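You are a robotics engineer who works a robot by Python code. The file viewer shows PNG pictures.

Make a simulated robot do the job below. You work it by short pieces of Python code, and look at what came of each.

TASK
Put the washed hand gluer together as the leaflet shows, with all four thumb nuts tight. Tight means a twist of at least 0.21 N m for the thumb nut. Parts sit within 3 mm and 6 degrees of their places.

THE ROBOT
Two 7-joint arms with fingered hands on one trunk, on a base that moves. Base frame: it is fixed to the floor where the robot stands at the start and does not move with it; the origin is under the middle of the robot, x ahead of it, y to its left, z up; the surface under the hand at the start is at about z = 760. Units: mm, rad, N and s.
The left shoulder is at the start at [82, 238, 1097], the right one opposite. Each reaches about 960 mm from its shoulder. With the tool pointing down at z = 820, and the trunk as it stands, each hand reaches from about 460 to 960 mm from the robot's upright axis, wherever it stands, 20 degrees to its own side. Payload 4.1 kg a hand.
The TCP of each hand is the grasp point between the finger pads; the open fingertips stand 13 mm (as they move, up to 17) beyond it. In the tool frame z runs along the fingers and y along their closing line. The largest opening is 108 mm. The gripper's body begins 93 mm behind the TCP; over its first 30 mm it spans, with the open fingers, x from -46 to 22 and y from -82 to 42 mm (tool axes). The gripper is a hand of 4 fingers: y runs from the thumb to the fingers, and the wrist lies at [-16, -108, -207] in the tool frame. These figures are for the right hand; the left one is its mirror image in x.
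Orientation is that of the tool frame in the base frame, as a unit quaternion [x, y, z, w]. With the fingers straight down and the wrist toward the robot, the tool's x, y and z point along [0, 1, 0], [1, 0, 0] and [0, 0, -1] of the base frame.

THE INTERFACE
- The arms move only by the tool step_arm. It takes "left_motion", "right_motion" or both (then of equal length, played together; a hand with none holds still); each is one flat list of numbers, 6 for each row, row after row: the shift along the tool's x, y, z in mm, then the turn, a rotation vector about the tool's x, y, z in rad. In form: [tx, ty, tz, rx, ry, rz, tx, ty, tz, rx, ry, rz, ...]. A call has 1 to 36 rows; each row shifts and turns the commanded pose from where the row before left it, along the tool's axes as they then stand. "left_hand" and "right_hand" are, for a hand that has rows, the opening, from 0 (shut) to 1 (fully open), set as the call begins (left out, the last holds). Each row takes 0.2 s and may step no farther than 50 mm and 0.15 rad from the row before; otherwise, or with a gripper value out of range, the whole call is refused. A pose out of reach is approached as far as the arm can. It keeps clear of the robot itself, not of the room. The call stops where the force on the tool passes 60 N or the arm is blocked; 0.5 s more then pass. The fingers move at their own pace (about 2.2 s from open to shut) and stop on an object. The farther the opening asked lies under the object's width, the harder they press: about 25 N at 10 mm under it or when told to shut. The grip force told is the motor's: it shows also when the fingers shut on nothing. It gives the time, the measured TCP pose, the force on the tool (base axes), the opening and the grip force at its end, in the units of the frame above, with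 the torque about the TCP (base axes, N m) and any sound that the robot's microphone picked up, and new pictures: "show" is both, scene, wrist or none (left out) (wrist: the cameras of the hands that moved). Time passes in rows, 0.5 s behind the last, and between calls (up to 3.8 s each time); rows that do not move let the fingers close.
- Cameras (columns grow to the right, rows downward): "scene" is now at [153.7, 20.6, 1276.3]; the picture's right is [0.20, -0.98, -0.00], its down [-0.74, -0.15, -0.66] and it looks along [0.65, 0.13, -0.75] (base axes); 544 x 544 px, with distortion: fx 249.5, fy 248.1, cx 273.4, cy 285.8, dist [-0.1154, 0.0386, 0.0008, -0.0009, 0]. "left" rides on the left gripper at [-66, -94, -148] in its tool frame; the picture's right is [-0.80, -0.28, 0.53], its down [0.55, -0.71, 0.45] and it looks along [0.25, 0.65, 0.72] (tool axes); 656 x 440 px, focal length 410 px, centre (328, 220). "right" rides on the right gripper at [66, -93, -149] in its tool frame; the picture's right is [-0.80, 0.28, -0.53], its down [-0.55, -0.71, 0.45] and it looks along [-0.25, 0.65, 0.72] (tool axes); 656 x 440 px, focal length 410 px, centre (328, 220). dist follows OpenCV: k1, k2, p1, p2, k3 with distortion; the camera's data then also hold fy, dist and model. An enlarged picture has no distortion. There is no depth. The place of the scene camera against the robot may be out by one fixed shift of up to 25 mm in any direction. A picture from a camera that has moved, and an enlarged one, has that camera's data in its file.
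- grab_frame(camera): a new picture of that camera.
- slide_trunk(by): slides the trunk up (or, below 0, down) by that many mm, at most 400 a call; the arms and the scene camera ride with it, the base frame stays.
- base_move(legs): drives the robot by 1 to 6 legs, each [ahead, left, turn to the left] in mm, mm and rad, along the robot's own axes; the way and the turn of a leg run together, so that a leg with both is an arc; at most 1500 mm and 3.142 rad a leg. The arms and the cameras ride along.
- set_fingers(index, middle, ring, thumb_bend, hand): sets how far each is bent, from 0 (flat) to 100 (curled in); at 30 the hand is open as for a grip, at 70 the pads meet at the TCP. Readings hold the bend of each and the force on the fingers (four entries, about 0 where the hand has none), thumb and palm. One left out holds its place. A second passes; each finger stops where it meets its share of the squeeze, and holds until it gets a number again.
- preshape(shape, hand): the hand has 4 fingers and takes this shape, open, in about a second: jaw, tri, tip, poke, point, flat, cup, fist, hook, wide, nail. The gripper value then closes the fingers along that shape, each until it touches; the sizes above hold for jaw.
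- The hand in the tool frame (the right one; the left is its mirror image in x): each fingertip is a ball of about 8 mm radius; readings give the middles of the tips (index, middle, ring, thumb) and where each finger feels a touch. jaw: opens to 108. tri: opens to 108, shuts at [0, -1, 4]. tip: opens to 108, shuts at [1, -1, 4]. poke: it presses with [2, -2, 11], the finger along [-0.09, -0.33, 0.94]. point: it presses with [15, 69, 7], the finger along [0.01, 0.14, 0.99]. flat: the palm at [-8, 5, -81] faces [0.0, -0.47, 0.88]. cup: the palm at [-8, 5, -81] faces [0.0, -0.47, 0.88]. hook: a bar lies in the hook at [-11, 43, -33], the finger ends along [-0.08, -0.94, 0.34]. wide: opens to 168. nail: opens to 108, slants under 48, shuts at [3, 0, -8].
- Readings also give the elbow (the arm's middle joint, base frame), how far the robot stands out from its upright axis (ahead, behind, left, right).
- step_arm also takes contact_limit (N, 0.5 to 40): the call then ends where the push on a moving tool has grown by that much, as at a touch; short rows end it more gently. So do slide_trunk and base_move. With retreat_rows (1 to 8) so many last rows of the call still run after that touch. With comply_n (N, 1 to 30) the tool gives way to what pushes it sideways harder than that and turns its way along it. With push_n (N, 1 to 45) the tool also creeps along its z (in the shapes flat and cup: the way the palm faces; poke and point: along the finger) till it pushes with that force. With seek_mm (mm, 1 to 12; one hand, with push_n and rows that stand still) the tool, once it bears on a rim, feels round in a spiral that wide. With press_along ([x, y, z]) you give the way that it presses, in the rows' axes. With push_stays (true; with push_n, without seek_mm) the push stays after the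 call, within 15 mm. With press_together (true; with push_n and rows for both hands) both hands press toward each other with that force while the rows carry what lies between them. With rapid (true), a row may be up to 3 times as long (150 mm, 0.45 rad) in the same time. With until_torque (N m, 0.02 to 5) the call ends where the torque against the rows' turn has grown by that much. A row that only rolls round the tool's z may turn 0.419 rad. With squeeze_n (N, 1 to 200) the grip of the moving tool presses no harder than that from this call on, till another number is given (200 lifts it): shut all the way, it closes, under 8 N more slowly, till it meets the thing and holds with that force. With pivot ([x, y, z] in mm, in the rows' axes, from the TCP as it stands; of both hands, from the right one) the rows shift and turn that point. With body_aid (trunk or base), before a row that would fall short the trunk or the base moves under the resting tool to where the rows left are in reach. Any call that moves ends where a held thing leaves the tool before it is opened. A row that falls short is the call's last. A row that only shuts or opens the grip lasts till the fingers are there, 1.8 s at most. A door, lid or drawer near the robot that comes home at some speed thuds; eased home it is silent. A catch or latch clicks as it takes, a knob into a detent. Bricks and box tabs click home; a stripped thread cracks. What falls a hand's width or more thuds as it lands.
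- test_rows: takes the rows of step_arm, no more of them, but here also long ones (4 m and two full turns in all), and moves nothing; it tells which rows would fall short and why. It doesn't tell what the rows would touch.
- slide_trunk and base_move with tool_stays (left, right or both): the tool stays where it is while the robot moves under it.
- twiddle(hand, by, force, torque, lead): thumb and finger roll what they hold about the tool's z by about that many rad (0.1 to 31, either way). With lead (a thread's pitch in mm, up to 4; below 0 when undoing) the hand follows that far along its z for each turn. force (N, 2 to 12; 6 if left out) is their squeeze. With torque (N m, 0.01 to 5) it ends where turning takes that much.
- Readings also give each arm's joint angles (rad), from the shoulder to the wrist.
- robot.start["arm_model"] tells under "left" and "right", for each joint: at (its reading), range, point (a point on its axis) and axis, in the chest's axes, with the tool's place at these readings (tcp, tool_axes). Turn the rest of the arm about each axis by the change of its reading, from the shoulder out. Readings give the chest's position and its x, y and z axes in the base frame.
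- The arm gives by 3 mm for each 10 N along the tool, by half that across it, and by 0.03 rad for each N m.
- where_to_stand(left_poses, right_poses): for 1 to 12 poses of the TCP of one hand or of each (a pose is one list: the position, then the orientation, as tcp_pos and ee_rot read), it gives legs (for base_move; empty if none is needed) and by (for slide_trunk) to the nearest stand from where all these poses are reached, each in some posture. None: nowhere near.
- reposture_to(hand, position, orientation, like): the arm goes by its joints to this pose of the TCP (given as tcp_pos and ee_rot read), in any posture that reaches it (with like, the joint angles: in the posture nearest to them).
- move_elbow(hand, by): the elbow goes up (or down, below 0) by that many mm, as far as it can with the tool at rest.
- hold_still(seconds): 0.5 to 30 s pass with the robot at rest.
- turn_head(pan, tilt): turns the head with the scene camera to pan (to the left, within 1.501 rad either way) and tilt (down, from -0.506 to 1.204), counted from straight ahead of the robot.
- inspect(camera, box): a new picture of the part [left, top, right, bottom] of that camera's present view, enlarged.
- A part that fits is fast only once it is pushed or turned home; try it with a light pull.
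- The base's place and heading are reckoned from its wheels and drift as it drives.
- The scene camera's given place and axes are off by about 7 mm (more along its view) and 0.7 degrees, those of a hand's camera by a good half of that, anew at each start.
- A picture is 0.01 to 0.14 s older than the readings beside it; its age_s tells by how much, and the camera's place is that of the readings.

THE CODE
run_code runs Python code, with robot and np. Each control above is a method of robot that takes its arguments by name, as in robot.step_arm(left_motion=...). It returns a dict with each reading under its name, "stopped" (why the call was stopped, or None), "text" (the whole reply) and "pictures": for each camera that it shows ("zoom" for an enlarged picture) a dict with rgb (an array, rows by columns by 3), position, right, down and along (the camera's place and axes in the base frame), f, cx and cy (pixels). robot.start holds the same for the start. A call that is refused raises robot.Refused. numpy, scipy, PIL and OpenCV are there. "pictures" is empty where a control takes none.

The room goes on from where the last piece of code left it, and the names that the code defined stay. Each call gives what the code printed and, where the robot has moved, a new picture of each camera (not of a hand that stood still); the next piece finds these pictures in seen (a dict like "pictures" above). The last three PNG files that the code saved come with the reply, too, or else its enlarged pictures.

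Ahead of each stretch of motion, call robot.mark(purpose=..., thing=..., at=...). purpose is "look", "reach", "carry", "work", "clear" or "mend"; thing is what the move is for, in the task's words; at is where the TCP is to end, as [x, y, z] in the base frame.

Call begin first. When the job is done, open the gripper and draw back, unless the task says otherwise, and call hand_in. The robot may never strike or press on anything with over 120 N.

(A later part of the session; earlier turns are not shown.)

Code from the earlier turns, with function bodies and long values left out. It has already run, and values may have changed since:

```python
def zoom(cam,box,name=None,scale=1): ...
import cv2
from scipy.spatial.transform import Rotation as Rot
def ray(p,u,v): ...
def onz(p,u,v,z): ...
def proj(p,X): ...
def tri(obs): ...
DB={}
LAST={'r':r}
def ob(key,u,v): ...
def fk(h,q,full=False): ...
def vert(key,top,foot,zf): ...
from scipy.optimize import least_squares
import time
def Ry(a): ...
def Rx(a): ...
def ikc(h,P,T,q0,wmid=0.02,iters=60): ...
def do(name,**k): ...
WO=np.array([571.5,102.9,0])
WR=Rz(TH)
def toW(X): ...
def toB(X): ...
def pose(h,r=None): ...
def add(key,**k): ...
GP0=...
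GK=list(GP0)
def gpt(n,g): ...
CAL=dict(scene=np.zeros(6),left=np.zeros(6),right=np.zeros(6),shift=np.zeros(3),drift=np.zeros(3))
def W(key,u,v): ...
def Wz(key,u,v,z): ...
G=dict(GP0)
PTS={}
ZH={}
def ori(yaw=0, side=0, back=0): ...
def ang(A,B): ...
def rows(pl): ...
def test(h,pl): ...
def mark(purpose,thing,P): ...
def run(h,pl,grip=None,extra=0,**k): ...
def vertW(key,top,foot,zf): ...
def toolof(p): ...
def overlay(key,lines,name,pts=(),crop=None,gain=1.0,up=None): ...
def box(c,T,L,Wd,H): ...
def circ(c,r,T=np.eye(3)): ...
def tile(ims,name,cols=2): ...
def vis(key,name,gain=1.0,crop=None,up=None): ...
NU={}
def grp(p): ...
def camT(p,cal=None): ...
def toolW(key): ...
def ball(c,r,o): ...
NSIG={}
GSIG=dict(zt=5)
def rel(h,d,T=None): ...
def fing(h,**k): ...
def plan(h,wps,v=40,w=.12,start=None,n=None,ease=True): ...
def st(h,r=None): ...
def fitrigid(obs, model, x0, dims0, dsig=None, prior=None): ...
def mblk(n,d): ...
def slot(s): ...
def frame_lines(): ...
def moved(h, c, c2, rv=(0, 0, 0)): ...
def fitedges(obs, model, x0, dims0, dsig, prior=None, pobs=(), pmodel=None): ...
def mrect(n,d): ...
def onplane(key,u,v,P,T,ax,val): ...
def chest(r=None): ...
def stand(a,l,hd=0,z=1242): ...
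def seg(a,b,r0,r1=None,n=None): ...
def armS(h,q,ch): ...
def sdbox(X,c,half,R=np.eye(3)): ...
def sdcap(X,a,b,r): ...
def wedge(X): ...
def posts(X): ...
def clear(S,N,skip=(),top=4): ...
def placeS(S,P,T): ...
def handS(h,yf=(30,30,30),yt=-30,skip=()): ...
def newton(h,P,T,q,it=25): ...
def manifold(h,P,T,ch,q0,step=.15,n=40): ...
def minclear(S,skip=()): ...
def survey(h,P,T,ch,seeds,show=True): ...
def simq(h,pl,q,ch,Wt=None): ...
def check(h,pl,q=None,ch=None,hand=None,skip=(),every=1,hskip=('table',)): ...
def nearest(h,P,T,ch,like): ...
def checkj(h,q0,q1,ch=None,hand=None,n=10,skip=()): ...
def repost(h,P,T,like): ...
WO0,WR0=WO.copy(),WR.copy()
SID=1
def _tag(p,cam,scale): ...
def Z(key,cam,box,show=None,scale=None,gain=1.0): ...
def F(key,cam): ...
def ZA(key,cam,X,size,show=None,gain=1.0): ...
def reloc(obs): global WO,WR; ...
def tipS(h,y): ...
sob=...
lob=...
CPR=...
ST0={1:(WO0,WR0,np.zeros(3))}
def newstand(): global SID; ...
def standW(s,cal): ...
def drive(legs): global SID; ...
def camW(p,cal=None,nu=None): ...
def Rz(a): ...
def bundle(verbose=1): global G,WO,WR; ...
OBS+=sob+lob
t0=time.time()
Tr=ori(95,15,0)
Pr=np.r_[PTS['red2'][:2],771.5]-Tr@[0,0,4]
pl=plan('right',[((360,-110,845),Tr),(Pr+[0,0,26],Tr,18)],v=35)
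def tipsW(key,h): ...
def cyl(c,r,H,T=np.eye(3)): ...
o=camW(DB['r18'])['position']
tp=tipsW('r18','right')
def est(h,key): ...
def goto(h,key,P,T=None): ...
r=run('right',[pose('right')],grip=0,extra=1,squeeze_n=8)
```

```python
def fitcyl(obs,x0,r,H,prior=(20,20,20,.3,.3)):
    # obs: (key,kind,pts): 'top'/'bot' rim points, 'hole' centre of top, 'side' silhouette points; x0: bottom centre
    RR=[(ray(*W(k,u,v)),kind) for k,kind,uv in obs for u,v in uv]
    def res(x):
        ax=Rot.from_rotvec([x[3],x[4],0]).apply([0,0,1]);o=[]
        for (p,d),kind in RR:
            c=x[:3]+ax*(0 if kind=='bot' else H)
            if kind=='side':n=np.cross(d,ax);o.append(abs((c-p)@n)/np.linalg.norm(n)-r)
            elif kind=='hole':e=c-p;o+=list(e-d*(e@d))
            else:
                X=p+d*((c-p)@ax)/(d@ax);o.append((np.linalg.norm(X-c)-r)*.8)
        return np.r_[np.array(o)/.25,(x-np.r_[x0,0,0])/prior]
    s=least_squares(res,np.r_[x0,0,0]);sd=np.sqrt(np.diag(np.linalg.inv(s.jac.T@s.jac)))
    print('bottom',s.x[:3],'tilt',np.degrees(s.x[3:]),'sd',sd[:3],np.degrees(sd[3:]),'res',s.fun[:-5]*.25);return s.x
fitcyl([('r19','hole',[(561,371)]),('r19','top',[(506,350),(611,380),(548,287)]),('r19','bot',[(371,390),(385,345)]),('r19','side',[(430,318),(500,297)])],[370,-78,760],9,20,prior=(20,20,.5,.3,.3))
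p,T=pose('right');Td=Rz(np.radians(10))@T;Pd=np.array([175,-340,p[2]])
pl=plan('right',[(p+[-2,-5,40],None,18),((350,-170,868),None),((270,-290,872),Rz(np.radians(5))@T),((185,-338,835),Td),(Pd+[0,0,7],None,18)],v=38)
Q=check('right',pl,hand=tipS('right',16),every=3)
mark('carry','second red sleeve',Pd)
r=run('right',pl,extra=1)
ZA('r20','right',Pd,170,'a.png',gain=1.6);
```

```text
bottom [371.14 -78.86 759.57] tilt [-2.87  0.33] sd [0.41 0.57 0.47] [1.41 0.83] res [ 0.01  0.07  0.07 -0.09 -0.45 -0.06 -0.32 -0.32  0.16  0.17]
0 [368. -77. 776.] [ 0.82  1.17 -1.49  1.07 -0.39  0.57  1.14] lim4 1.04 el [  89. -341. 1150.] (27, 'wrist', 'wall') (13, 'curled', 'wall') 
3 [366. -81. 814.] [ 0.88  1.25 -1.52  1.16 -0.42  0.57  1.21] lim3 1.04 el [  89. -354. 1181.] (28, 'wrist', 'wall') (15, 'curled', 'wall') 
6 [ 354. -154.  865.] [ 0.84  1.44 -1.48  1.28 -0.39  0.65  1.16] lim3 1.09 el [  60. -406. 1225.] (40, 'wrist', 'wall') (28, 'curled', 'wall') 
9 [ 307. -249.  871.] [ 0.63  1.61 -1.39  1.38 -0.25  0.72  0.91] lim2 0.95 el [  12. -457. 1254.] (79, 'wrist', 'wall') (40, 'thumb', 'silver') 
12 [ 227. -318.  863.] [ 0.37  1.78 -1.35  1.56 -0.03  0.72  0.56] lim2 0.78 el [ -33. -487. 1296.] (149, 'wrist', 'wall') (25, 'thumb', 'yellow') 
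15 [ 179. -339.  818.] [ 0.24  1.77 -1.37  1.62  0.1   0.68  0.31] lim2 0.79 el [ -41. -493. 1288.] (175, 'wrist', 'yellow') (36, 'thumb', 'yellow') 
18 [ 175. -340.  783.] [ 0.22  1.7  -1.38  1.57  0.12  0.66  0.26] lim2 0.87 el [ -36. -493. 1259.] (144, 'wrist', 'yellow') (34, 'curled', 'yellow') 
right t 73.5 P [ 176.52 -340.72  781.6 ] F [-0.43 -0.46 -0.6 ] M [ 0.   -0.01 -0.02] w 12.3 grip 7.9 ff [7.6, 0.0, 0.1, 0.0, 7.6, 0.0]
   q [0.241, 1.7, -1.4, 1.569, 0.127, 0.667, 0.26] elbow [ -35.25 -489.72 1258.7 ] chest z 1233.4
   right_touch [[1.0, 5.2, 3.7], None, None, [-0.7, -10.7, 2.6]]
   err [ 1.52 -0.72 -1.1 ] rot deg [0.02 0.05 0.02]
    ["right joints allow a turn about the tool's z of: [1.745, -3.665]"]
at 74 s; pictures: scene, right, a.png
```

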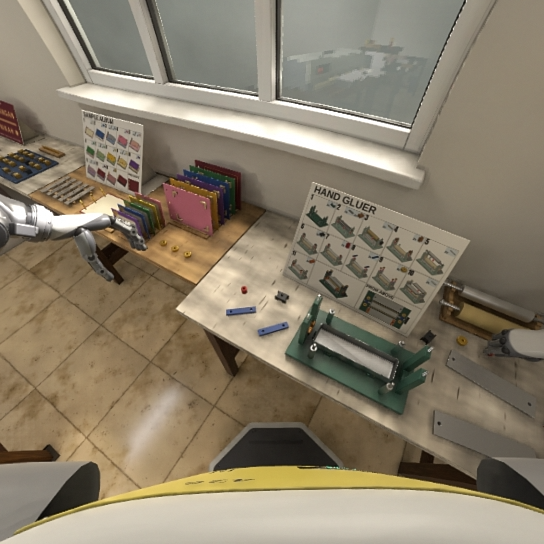

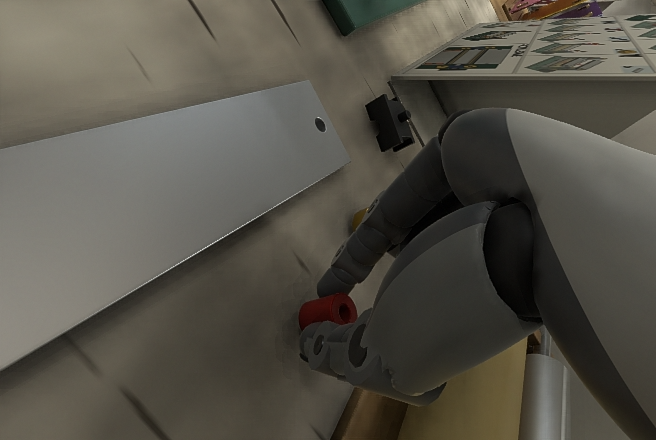

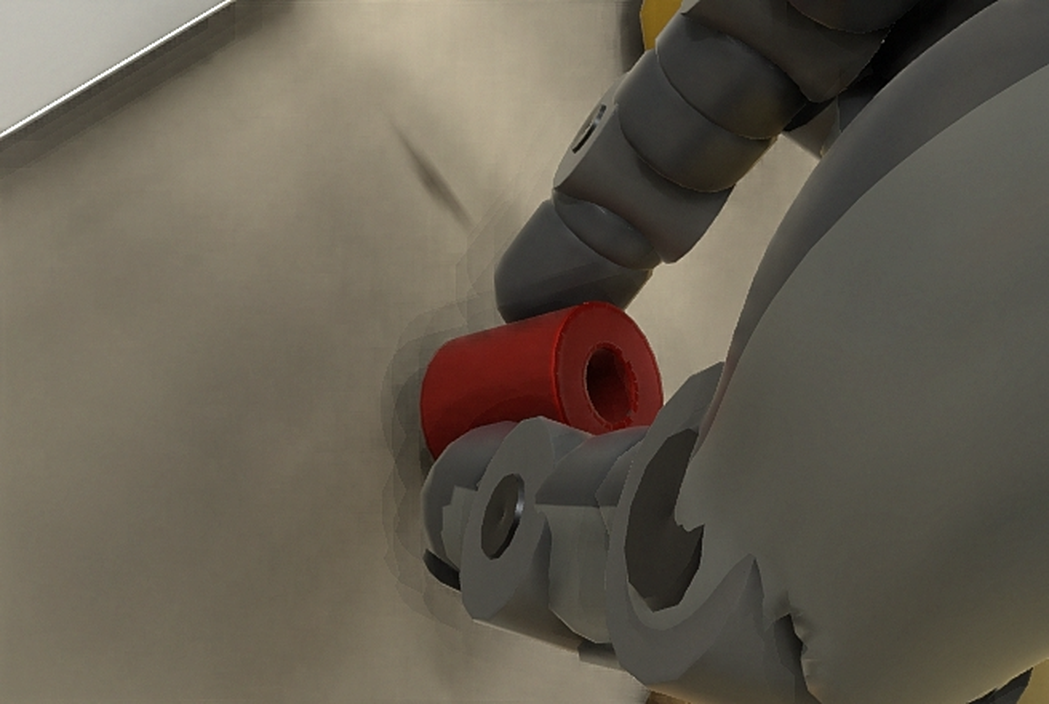

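```python
r=run('right',plan('right',[rel('right',(0,0,-9))],v=2.2,ease=False),contact_limit=2)
p,T=pose('right');print('sleeve at',p)
Tg=ori(98.7,18,0);Pg=np.array([374.9,-8.7,771.5])-Tg@[0,0,4]
pl=[(p,T)]*3+plan('right',[(p+[0,0,35],None,15),((200,-330,862),None),((280,-280,875),ori(100,16)),((350,-140,860),Tg),((368,-40,822),Tg),(Pg+[0,0,27],Tg,14)],v=38)
Q=check('right',pl,hand=tipS('right',35),every=2)
```

```text
STOPPED: stopped in row 5 (right hand): the force on the tool changed by as much as was asked; the commanded pose now lies on the row's line, as far along as the tool got
right t 75.4 P [ 176.35 -339.65  775.2 ] F [-0.61 -0.38  0.4 ] M [0.   0.01 0.03] w 12.3 grip 8.2 ff [7.9, 0.0, 0.1, 0.1, 7.8, 0.0]
   q [0.237, 1.684, -1.4, 1.557, 0.127, 0.663, 0.255] elbow [ -32.79 -491.07 1252.1 ] chest z 1233.4
   right_touch [[1.0, 6.3, 3.7], None, None, [0.0, -10.8, 3.2]]
   err [-0.17  1.07  2.6 ] rot deg [-0.01 -0.13  0.03]
    ["right joints allow a turn about the tool's z of: [1.745, -3.491]", "stopped in row 5 (right hand): the force on the tool changed by as much as was asked; the commanded pose now lies on the row's line, as far along as the tool got"]
sleeve at [ 176.35 -339.65  775.2 ]
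0 [ 176. -340.  775.] [ 0.24  1.68 -1.4   1.56  0.13  0.66  0.26] lim2 0.88 el [ -36. -493. 1250.] (136, 'wrist', 'yellow') (29, 'thumb', 'rack') 
2 [ 176. -340.  775.] [ 0.24  1.68 -1.4   1.56  0.13  0.67  0.26] lim2 0.88 el [ -36. -493. 1250.] (136, 'wrist', 'yellow') (29, 'thumb', 'rack') 
4 [ 176. -340.  782.] [ 0.24  1.7  -1.4   1.57  0.13  0.67  0.26] lim2 0.87 el [ -37. -494. 1256.] (142, 'wrist', 'yellow') (30, 'thumb', 'rack') 
6 [ 176. -340.  809.] [ 0.25  1.76 -1.39  1.62  0.12  0.68  0.29] lim2 0.80 el [ -41. -494. 1279.] (166, 'wrist', 'yellow') (33, 'thumb', 'yellow') 
8 [ 196. -332.  859.] [ 0.32  1.83 -1.38  1.63  0.04  0.73  0.43] lim2 0.73 el [ -45. -492. 1308.] (175, 'wrist', 'wall') (36, 'thumb', 'yellow') 
10 [ 260. -297.  874.] [ 0.46  1.74 -1.35  1.49 -0.13  0.74  0.69] lim2 0.83 el [ -22. -481. 1280.] (122, 'wrist', 'wall') (33, 'index', 'yellow') 
12 [ 309. -241.  873.] [ 0.62  1.61 -1.37  1.39 -0.27  0.71  0.9 ] lim2 0.95 el [  11. -458. 1249.] (81, 'wrist', 'wall') (40, 'thumb', 'silver') 
14 [ 340. -173.  865.] [ 0.76  1.49 -1.42  1.32 -0.38  0.66  1.04] lim2 1.08 el [  43. -425. 1224.] (56, 'wrist', 'wall') (40, 'thumb', 'silver') 
16 [ 358. -102.  850.] [ 0.86  1.35 -1.47  1.26 -0.46  0.6   1.16] lim3 1.09 el [  73. -384. 1202.] (40, 'wrist', 'wall') (27, 'curled', 'wall') 
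18 [367. -46. 825.] [ 0.92  1.22 -1.52  1.18 -0.48  0.56  1.21] lim3 1.05 el [  94. -343. 1179.] (29, 'wrist', 'leaflet') (18, 'curled', 'wall') 
20 [371. -21. 811.] [ 0.93  1.16 -1.53  1.13 -0.49  0.55  1.22] lim3 1.03 el [ 102. -322. 1165.] (27, 'wrist', 'leaflet') (13, 'curled', 'wall') 
22 [374.  -9. 802.] [ 0.93  1.12 -1.54  1.09 -0.48  0.54  1.22] lim3 1.03 el [ 105. -310. 1157.] (25, 'wrist', 'wall') (11, 'curled', 'wall')
at 75 s; pictures: scene, right
```

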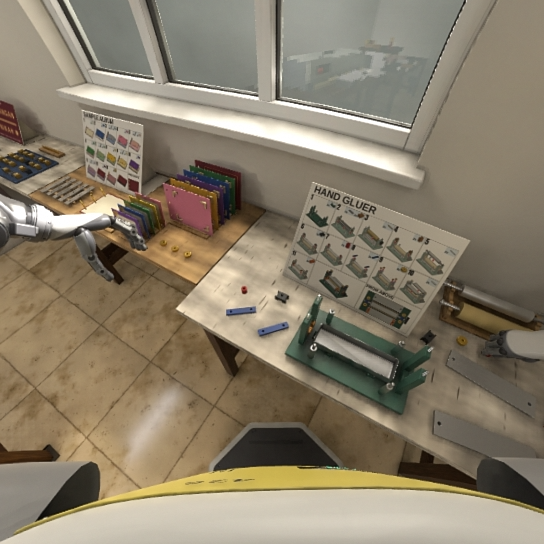

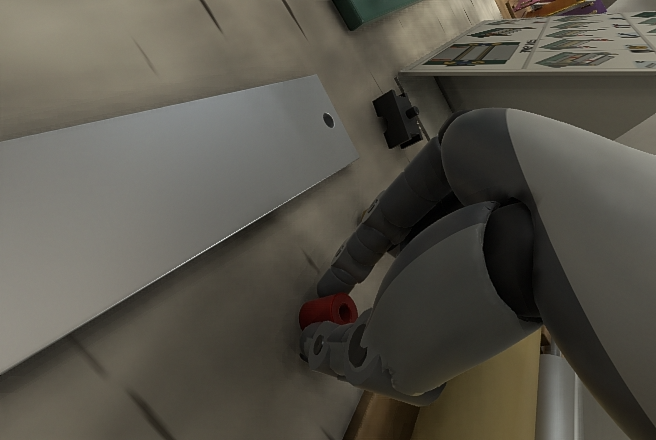

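```python
mark('reach','second low bearing block',Pg)
r=run('right',pl,grip=0.5,extra=1);print(r['right_fingertips'])
ZA('r21','right',Pg,170);o=camW(DB['r21'])['position'];tp=tipsW('r21','right')
overlay('r21',box([374.9,-8.7,760],Rz(np.radians(98.7)),37,22.4,20)+ball(tp[0],8,o)+ball(tp[3],8,o),'a.png',gain=1.8);print(toolW('r21')[0])
Z('r21b','right',[330,0,520,150],'b.png',gain=1.8);ZA('s21','scene',[175,-340,770],70,'c.png');
```

```text
right t 82.2 P [374.94  -8.23 801.6 ] F [0.26 0.32 0.8 ] M [-0.   -0.01 -0.03] w 53.7 grip 0.2 ff [0.0, 0.0, 0.0, 0.0, 0.0, 0.0]
   q [0.949, 1.122, -1.562, 1.098, -0.456, 0.534, 1.204] elbow [ 105.59 -308.03 1162.2 ] chest z 1234.6
   err [ 1.27  0.66 -0.7 ] rot deg [-0.1   0.11  0.26]
    ["right joints allow a turn about the tool's z of: [4.189, -4.712]"]
[[-0.7, 34.3, 4.0], [-9.7, -4.4, -50.6], [-26.6, -7.4, -60.0], [-3.2, -34.4, 2.9]]
[374.67  -8.7  801.17]
at 82 s; pictures: scene, right, a.png, b.png, c.png
```

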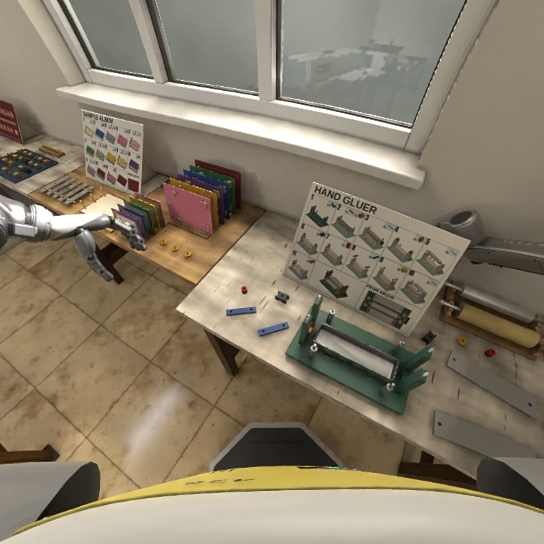

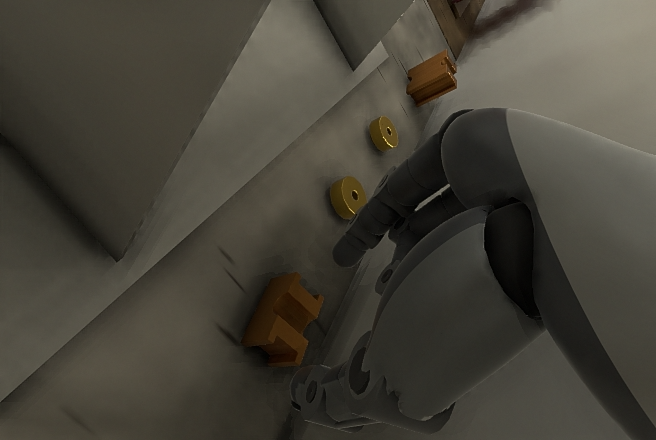

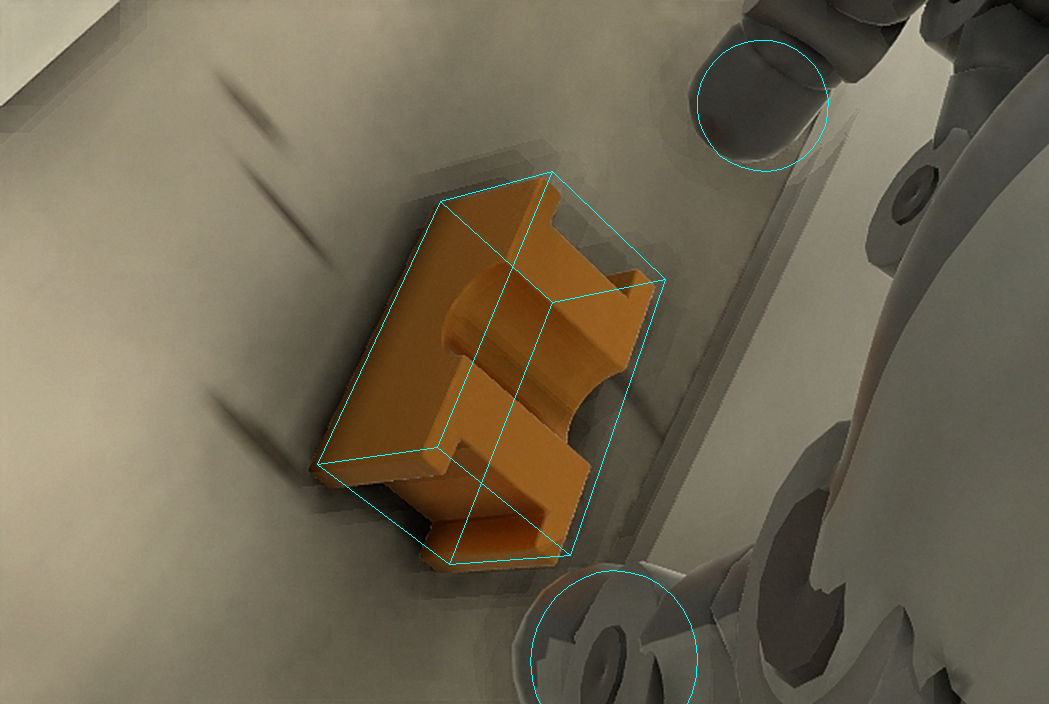

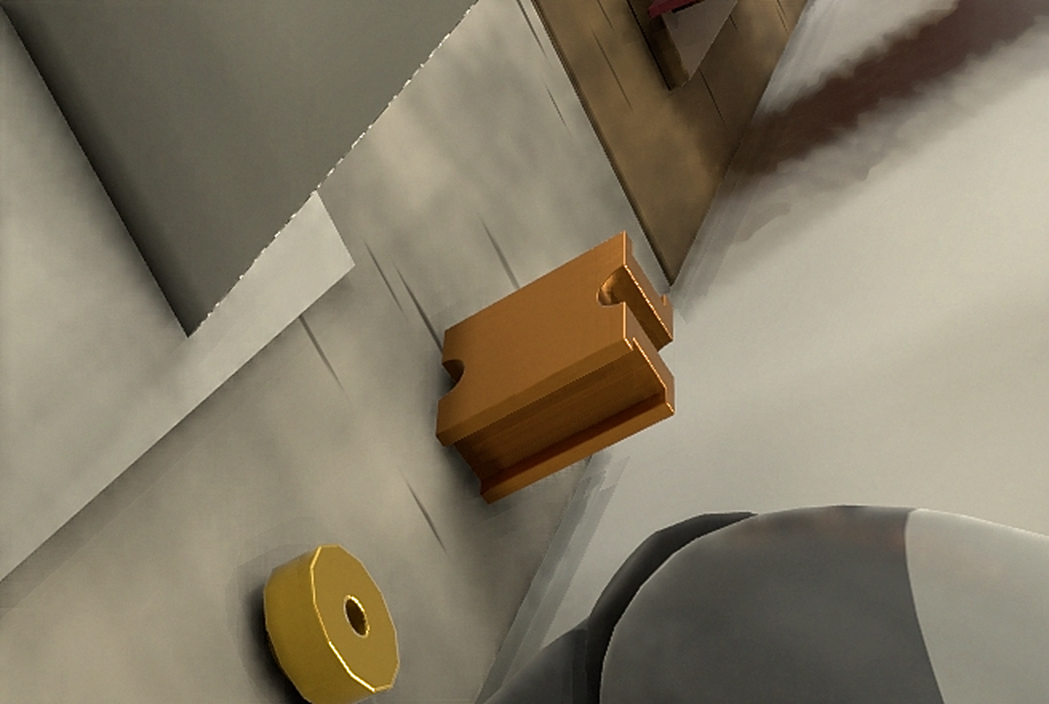

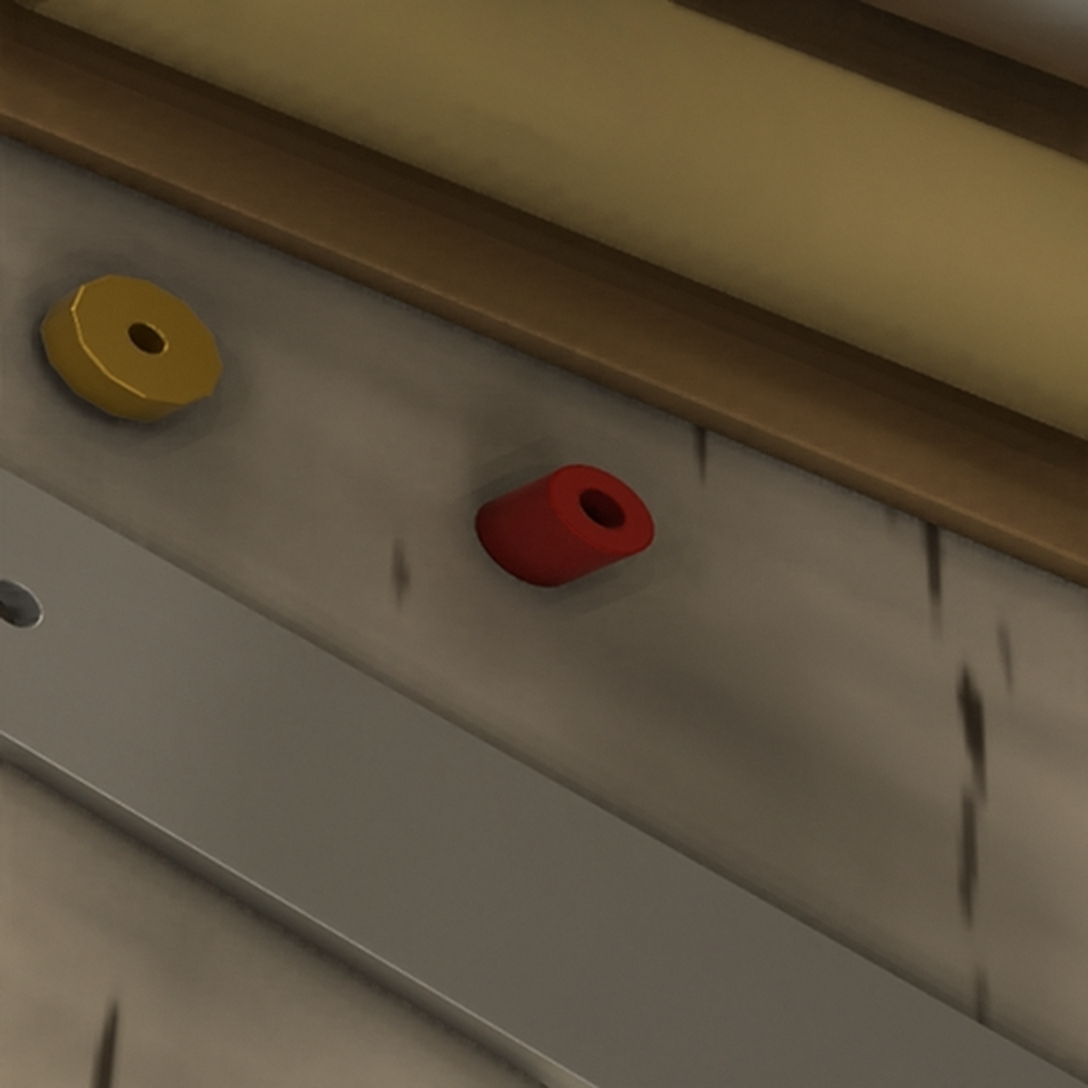

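```python
add('r21b',nutA=(356,616),standBL=(355,265),tallFLb=(447,329),wedgeL=(189,337));add('l4_st',wedgeL=(681,275))
add('s21',nut1=(147,338),red2n=(602,508));ZH['red2n']=20
Pg=np.array([373.8,-9.5,771.5])-Tg@[0,0,4]
r=run('right',plan('right',[goto('right','r21',Pg,Tg)],v=8),contact_limit=3)
r=run('right',[pose('right')],grip=0,extra=1,squeeze_n=10);print(r['right_fingertips'])
ZA('r22','right',Pg,170,'a.png',gain=1.8)
p,T=pose('right')
pl=plan('right',[(p+[-2,-4,32],None,16),((358,-110,850),None),((320,-220,890),None)],v=38)
Q=check('right',pl,hand=tipS('right',22),every=2)
```

```text
right t 83.9 P [369.81 -11.06 776.2 ] F [-0.36  0.17  1.  ] M [ 0.01 -0.05 -0.01] w 53.7 grip 0.0 ff [0.1, 0.0, 0.1, 0.0, 0.0, 0.0]
   q [0.901, 1.084, -1.539, 1.058, -0.438, 0.527, 1.154] elbow [ 102.48 -302.55 1143.7 ] chest z 1234.6
   err [-2.9  -1.61  0.68] rot deg [-0.1   0.11  0.26]
    ["right joints allow a turn about the tool's z of: [4.189, -4.538]"]
right t 85.8 P [370.04 -11.05 776.6 ] F [0.03 0.31 0.4 ] M [ 0.   -0.02 -0.01] w 22.8 grip 4.5 ff [4.5, 0.0, 0.0, 0.1, 4.9, 0.0]
   q [0.901, 1.084, -1.538, 1.058, -0.438, 0.527, 1.154] elbow [ 102.48 -302.55 1143.7 ] chest z 1234.6
   right_touch [[0.8, 11.7, 5.1], None, None, [-1.3, -19.6, 2.6]]
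   err [0.22 0.01 0.4 ] rot deg [0. 0. 0.]
    ["right joints allow a turn about the tool's z of: [4.189, -4.538]"]
[[0.8, 16.7, 5.0], [-8.8, -4.0, -56.3], [-27.0, -6.5, -64.7], [-2.0, -25.3, 2.9]]
0 [370. -11. 777.] [ 0.9   1.08 -1.54  1.06 -0.44  0.53  1.15] lim4 1.02 el [ 104. -303. 1143.] (26, 'wrist', 'wall') (15, 'curled', 'wall') 
2 [369. -12. 795.] [ 0.93  1.12 -1.56  1.1  -0.46  0.53  1.2 ] lim3 1.01 el [ 106. -309. 1158.] (27, 'wrist', 'wall') (16, 'curled', 'wall') 
4 [366. -31. 824.] [ 0.96  1.2  -1.56  1.18 -0.47  0.54  1.22] lim3 1.00 el [ 102. -330. 1182.] (25, 'wrist', 'leaflet') (19, 'curled', 'wall') 
6 [360. -93. 844.] [ 0.89  1.33 -1.51  1.24 -0.44  0.59  1.15] lim3 1.05 el [  81. -373. 1202.] (35, 'wrist', 'wall') (25, 'curled', 'wall') 
8 [ 346. -156.  868.] [ 0.82  1.47 -1.46  1.32 -0.39  0.65  1.07] lim2 1.10 el [  53. -413. 1227.] (48, 'wrist', 'wall') (38, 'curled', 'wall') 
10 [ 325. -210.  887.] [ 0.73  1.59 -1.41  1.39 -0.32  0.68  0.98] lim2 0.98 el [  24. -444. 1252.] (69, 'wrist', 'wall') (52, 'thumb', 'silver') 
11 [ 320. -220.  890.] [ 0.71  1.61 -1.41  1.41 -0.3   0.68  0.96] lim2 0.95 el [  18. -449. 1258.] (74, 'wrist', 'wall') (55, 'thumb', 'silver')
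at 86 s; pictures: scene, right, a.png
```

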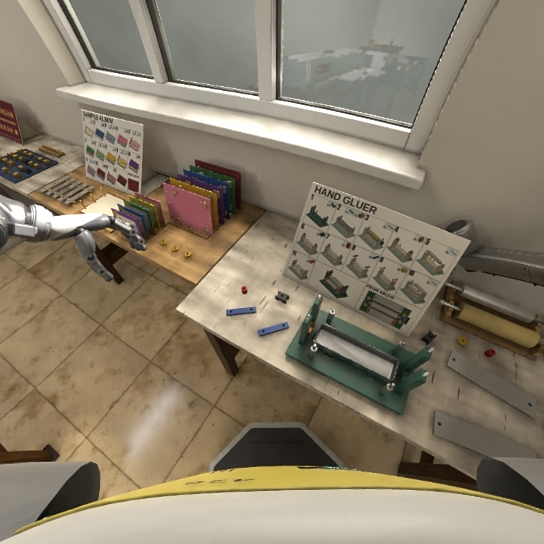

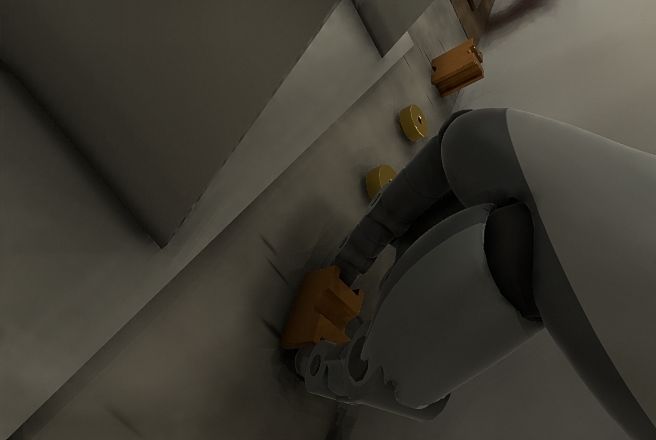

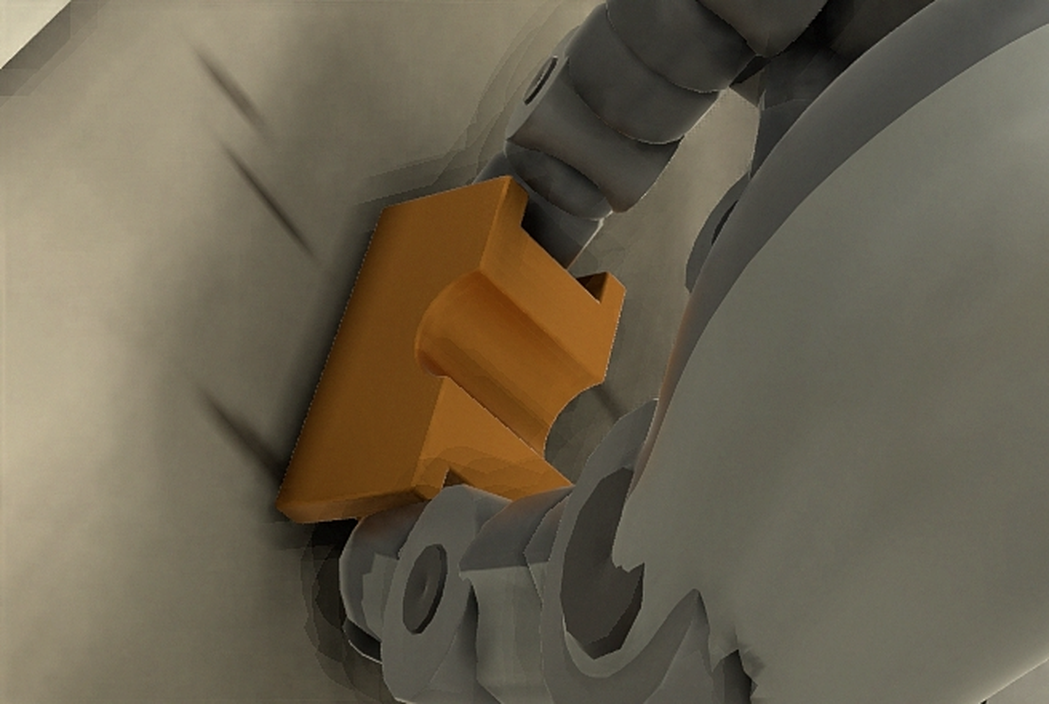

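```python
mark('carry','second low bearing block',(20,-262,776))
r=run('right',pl)
print(toolW('r22')[0])
xb=fitrigid([('r22','FLt',513,177),('r22','FRt',624,286),('r22','FLb',383,208),('r22','BLb',277,508)],mblk,[372,-12,760,0,0,np.radians(-81.3)],[37,22.4,20],.3,prior=[20,20,.5,.2,.2,.2])
r=drive([[-47.4,11.8,-0.529]]);st('right')
ZA('s23','scene',[G['gx'],G['gy'],830],135,'b.png');ZA('r23','right',pose('right')[0],170,'a.png',gain=1.6);
```

```text
right t 88.7 P [ 319.38 -218.6   888.4 ] F [-0.39 -0.37 -1.2 ] M [ 0.   -0.01 -0.05] w 22.8 grip 9.7 ff [8.9, 0.0, 0.0, 0.0, 9.3, 0.0]
   q [0.663, 1.604, -1.37, 1.414, -0.304, 0.66, 0.949] elbow [  17.57 -452.56 1258.  ] chest z 1242.1
   right_touch [[-0.1, 12.5, 4.0], None, None, [-0.8, -17.5, 2.7]]
   err [-0.62  1.4  -1.6 ] rot deg [ 0.19 -0.1  -0.59]
    ["right joints allow a turn about the tool's z of: [3.142, -4.363]"]
[370.21 -11.73 775.12]
pos [369.29 -17.59 761.18] rot deg [-63.86  53.73  -2.29] dims [38.44 21.73 20.31] 
  sd [0.48 0.53 0.47] [1.24 0.75 1.46] res [2.17 0.75 1.02 1.63]
robot at [-479.8    -5.04    0.  ] 0.7581847130188417
right t 91.2 P [  71.67 -556.8   888.3 ] F [ 0.07 -0.8  -1.4 ] M [-0.01 -0.02  0.03] w 23.3 grip 9.5 ff [8.7, 0.0, 0.0, 0.1, 9.0, 0.0]
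   q [0.663, 1.606, -1.37, 1.414, -0.304, 0.66, 0.949] elbow [-304.49 -611.94 1258.4 ] chest z 1240.1
   right_touch [[-0.5, 12.1, 4.2], None, None, [-1.4, -18.6, 2.6]]
at 91 s; pictures: scene, right, left, b.png, a.png
```

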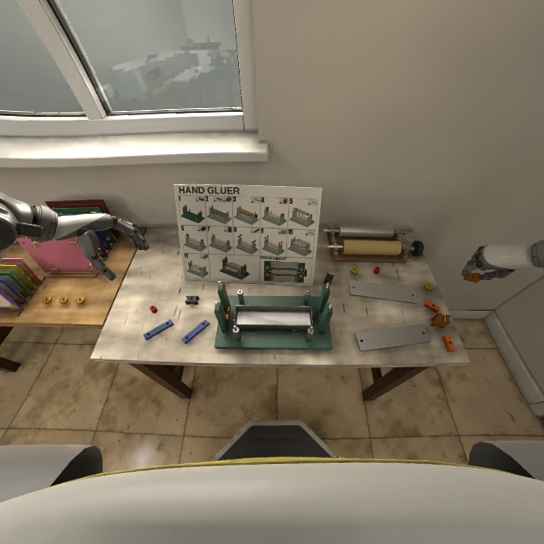

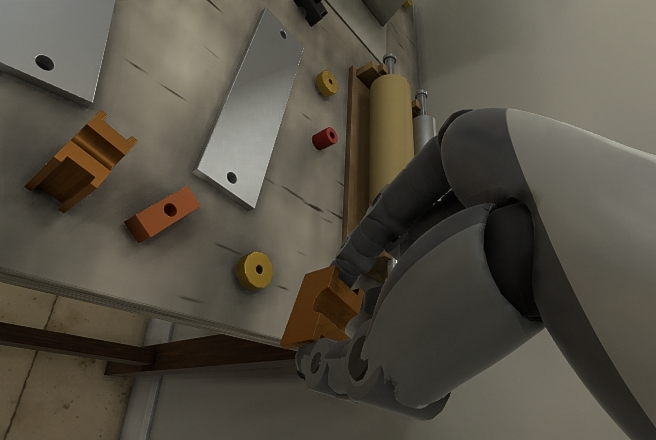

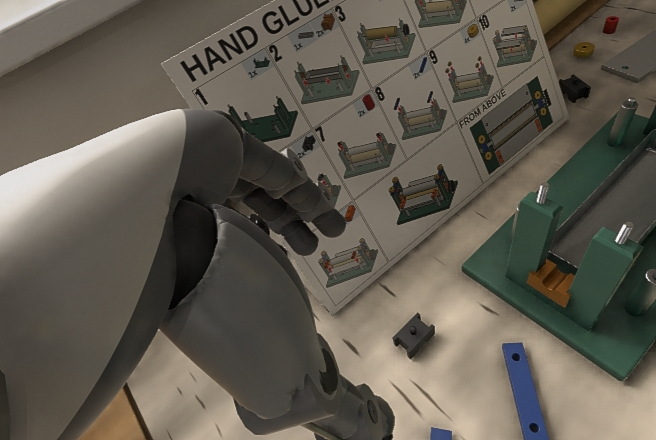

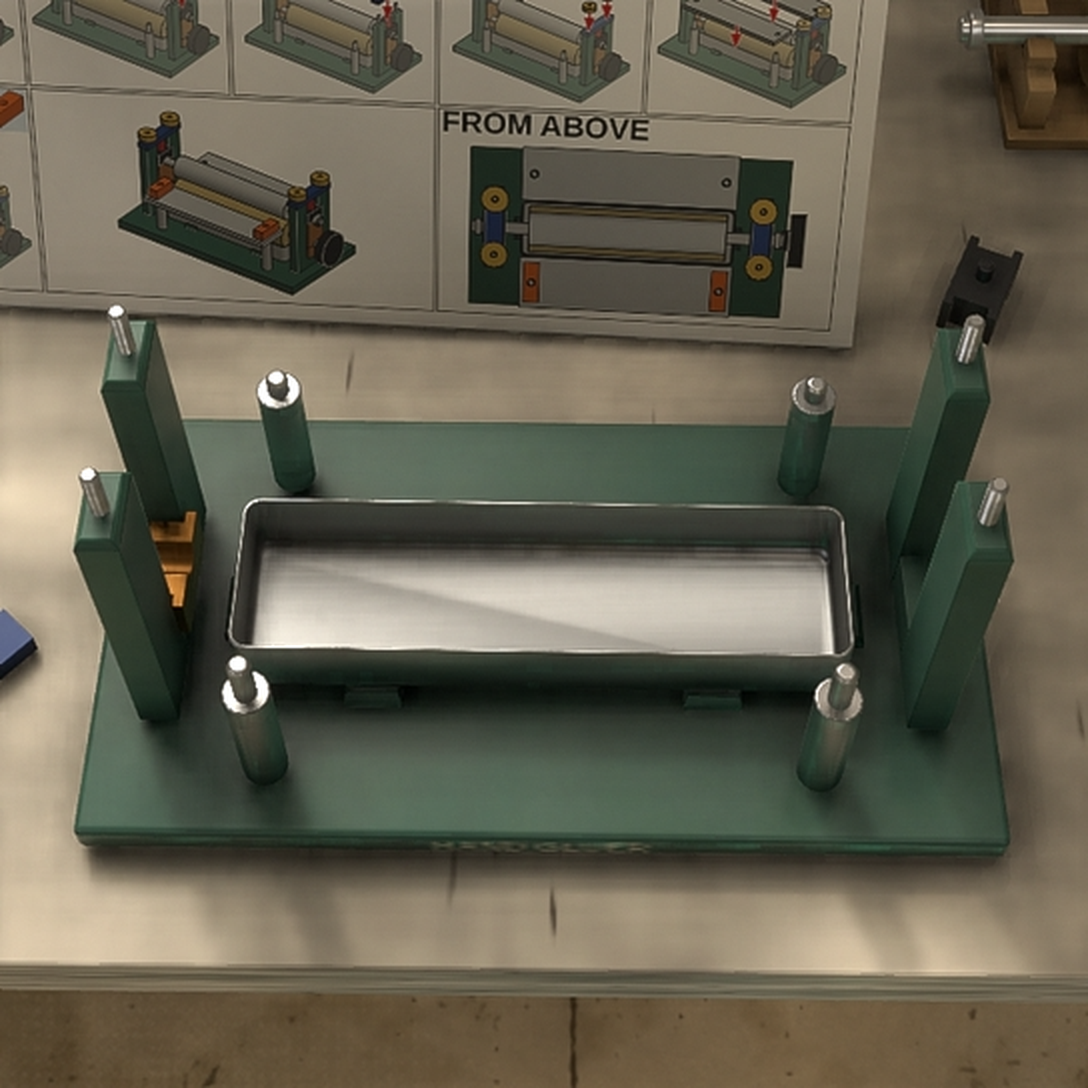

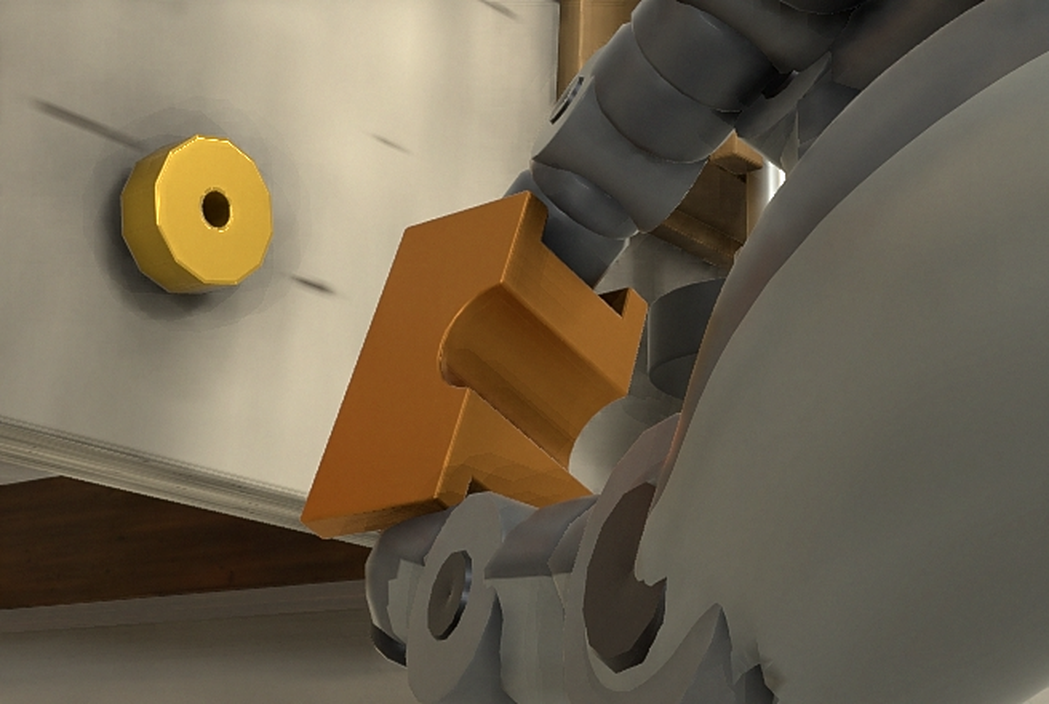

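```python
add('s23',stud_LB=(116,312),stud_LF=(87,474),stud_RB=(976,321),stud_RF=(1000,485),pin_LB=(277,377),pin_RB=(815,384),pin_LF=(238,663),pin_RF=(845,671),blackR=(985,268))
add('r23',nut2=(216,208))
F('r23f','right');add('r23f',p1a=(283,34),p1b=(231.5,178),p2b=(44.5,62.5),or1=(170.5,209.5))
bundle(1);print(pose('right')[0],toolW('r23')[0])
Pd=np.array([12,-325,776.]);Td=ori(0,18)
for like in([.5,.7,-.4,2.,1.,-1.5,.6],[.7,.7,-.8,2.,.7,-1.3,.8]):
    q1=nearest('right',Pd+[0,0,70],Td,chest(),np.array(like));print(q1)
checkj('right',LAST['r']['right_joint angles'],q1,hand=tipS('right',22))
pl=plan('right',[(Pd,Td),(Pd+[0,0,40],ori(10,14)),(Pd+[0,0,45],ori(75,-8)),(Pd+[0,0,0],ori(90,-12)),((5,-280,880),None),((-12,-127,945),None),((-12,-127,830),None)],start=(Pd+[0,0,70],Td))
Q=check('right',pl,q=q1,every=4)
```

```text
d3 [-1.15  0.09 -3.47] +- [0.76 0.95 1.36]
{'gx': -12.2, 'gy': 8.1, 'gyaw': -0.0085, 'zb': 775.2, 'sz': 917.8} rms 0.27
[  68.61 -558.62  888.3 ] [  68.96 -560.52  888.53]
[ 0.12  0.77 -0.62  2.27  0.02 -1.59  0.76]
[ 0.25  0.98 -0.84  2.29  0.09 -1.54  1.02]
0.0 [  66. -560.  889.] z [ 0.3 -0.1 -0.9] el [-310. -616. 1257.] (242, 'wrist', 'table') (117, 'index', 'table')
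0.1 [  97. -519.  872.] z [ 0.4 -0.1 -0.9] el [-300. -613. 1234.] (212, 'wrist', 'table') (100, 'thumb', 'table')
0.2 [ 120. -480.  860.] z [ 0.4 -0.1 -0.9] el [-293. -610. 1211.] (187, 'wrist', 'table') (87, 'thumb', 'table')
0.3 [ 134. -445.  851.] z [ 0.4 -0.2 -0.9] el [-288. -605. 1187.] (168, 'wrist', 'table') (77, 'thumb', 'table')
0.4 [ 140. -415.  846.] z [ 0.4 -0.2 -0.9] el [-284. -600. 1163.] (156, 'wrist', 'table') (71, 'thumb', 'table')
0.5 [ 137. -390.  842.] z [ 0.4 -0.2 -0.9] el [-283. -593. 1139.] (150, 'wrist', 'table') (66, 'thumb', 'table')
0.6 [ 126. -369.  839.] z [ 0.4 -0.2 -0.9] el [-283. -585. 1114.] (150, 'wrist', 'table') (64, 'thumb', 'table')
0.7 [ 107. -353.  838.] z [ 0.3 -0.3 -0.9] el [-286. -576. 1090.] (156, 'wrist', 'table') (63, 'thumb', 'table')
0.8 [  82. -340.  839.] z [ 0.2 -0.3 -0.9] el [-290. -566. 1067.] (152, 'wrist', 'posts') (64, 'thumb', 'table')
0.9 [  50. -331.  841.] z [ 0.1 -0.3 -0.9] el [-297. -554. 1044.] (139, 'wrist', 'posts') (68, 'thumb', 'table')
1.0 [  12. -325.  846.] z [-0.  -0.3 -1. ] el [-304. -542. 1022.] (138, 'wrist', 'posts') (74, 'index', 'table')
0 [  12. -325.  846.] [ 0.25  0.98 -0.84  2.29  0.09 -1.54  1.02] lim4 0.22 el [-304. -542. 1022.] (138, 'wrist', 'posts') (88, 'cam', 'posts') 
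4 [  12. -325.  815.] [ 0.2   1.05 -0.86  2.24  0.11 -1.26  0.96] lim4 0.28 el [-325. -559. 1038.] (152, 'wrist', 'posts') (103, 'cam', 'posts') 
8 [  12. -325.  819.] [ 0.29  1.27 -0.91  2.21  0.54 -0.79  0.59] lim4 0.31 el [-316. -597. 1120.] (201, 'wrist', 'table') (143, 'index', 'posts') 
12 [  12. -325.  821.] [ 0.63  1.39 -1.16  2.08  1.4  -0.56 -0.26] lim4 0.43 el [-266. -598. 1190.] (226, 'wrist', 'table') (140, 'index', 'posts') 
16 [  12. -325.  788.] [ 0.72  1.21 -1.11  1.75  1.97 -0.95 -1.05] lim4 0.76 el [-215. -567. 1153.] (181, 'wrist', 'table') (140, 'index', 'posts') 
20 [   4. -273.  886.] [ 0.86  1.27 -1.09  1.96  2.   -1.04 -0.86] lim4 0.56 el [-202. -569. 1198.] (254, 'wrist', 'posts') (91, 'middle', 'posts') 
24 [ -12. -131.  944.] [ 1.03  1.11 -1.14  2.16  1.81 -0.96 -0.39] lim4 0.35 el [-139. -523. 1197.] (210, 'wrist', 'posts') (24, 'ring', 'posts') 
28 [ -12. -127.  830.] [ 0.89  0.99 -1.25  2.02  1.65 -0.87 -0.49] lim4 0.49 el [-140. -505. 1132.] (114, 'wrist', 'posts') (-6, 'palm', 'posts')
at 91 s; pictures: none, as the robot has not moved
```

```python
r=repost('right',Pd+[0,0,70],Td,q1)
r=run('right',plan('right',[(Pd+[0,0,8],Td)],v=22))
r=run('right',plan('right',[(Pd+[0,0,-4],Td)],v=2.4,ease=False),contact_limit=2.5)
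ZA('r24','right',pose('right')[0],170,'a.png',gain=1.6);ZA('s24','scene',Pd,70,'b.png');
```

```text
right t 94.6 P [  11.86 -325.28  845.5 ] F [ 0.08  0.41 -1.2 ] M [-0.    0.01  0.  ] w 23.0 grip 9.8 ff [8.4, 0.0, 0.0, 0.1, 8.6, 0.0]
   q [0.225, 0.965, -0.813, 2.297, 0.082, -1.541, 0.993] elbow [-311.2  -538.47 1021.  ] chest z 1240.8
   right_touch [[-0.6, 12.3, 3.6], None, None, [-0.4, -18.8, 1.5]]
   err [-0.14 -0.28 -0.5 ] 0.29051765116189726
right t 96.1 P [  11.24 -324.23  784.2 ] F [-0.56  0.7  -1.7 ] M [-0.04 -0.04 -0.01] w 23.0 grip 10.2 ff [8.3, 0.1, 0.0, 0.0, 8.6, 0.0]
   q [0.175, 0.899, -0.867, 2.147, -0.033, -1.426, 1.012] elbow [-327.65 -521.57  991.8 ] chest z 1240.8
   right_touch [[0.1, 11.3, 3.0], None, None, [-0.9, -17.1, 2.2]]
   err [-0.76  0.77  0.2 ] rot deg [-0.38  0.06 -0.27]
    ["right joints allow a turn about the tool's z of: [1.92, -5.061]"]
STOPPED: stopped in row 6 (right hand): the force on the tool changed by as much as was asked; the commanded pose now lies on the row's line, as far along as the tool got
right t 98.0 P [  12.02 -326.13  774.8 ] F [ 0.59 -0.16  0.1 ] M [ 0.01 -0.    0.01] w 22.8 grip 10.2 ff [8.8, 0.0, 0.1, 0.1, 9.3, 0.0]
   q [0.168, 0.892, -0.866, 2.122, -0.038, -1.398, 1.014] elbow [-330.36 -522.19  990.3 ] chest z 1240.8
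   right_touch [[0.1, 12.2, 4.1], None, None, [-1.1, -17.9, 1.7]]
   err [ 0.02 -1.13  2.8 ] rot deg [ 0.26 -0.07 -0.19]
    ["right joints allow a turn about the tool's z of: [1.92, -5.061]", "stopped in row 6 (right hand): the force on the tool changed by as much as was asked; the commanded pose now lies on the row's line, as far along as the tool got"]
at 98 s; pictures: scene, right, a.png, b.png
```

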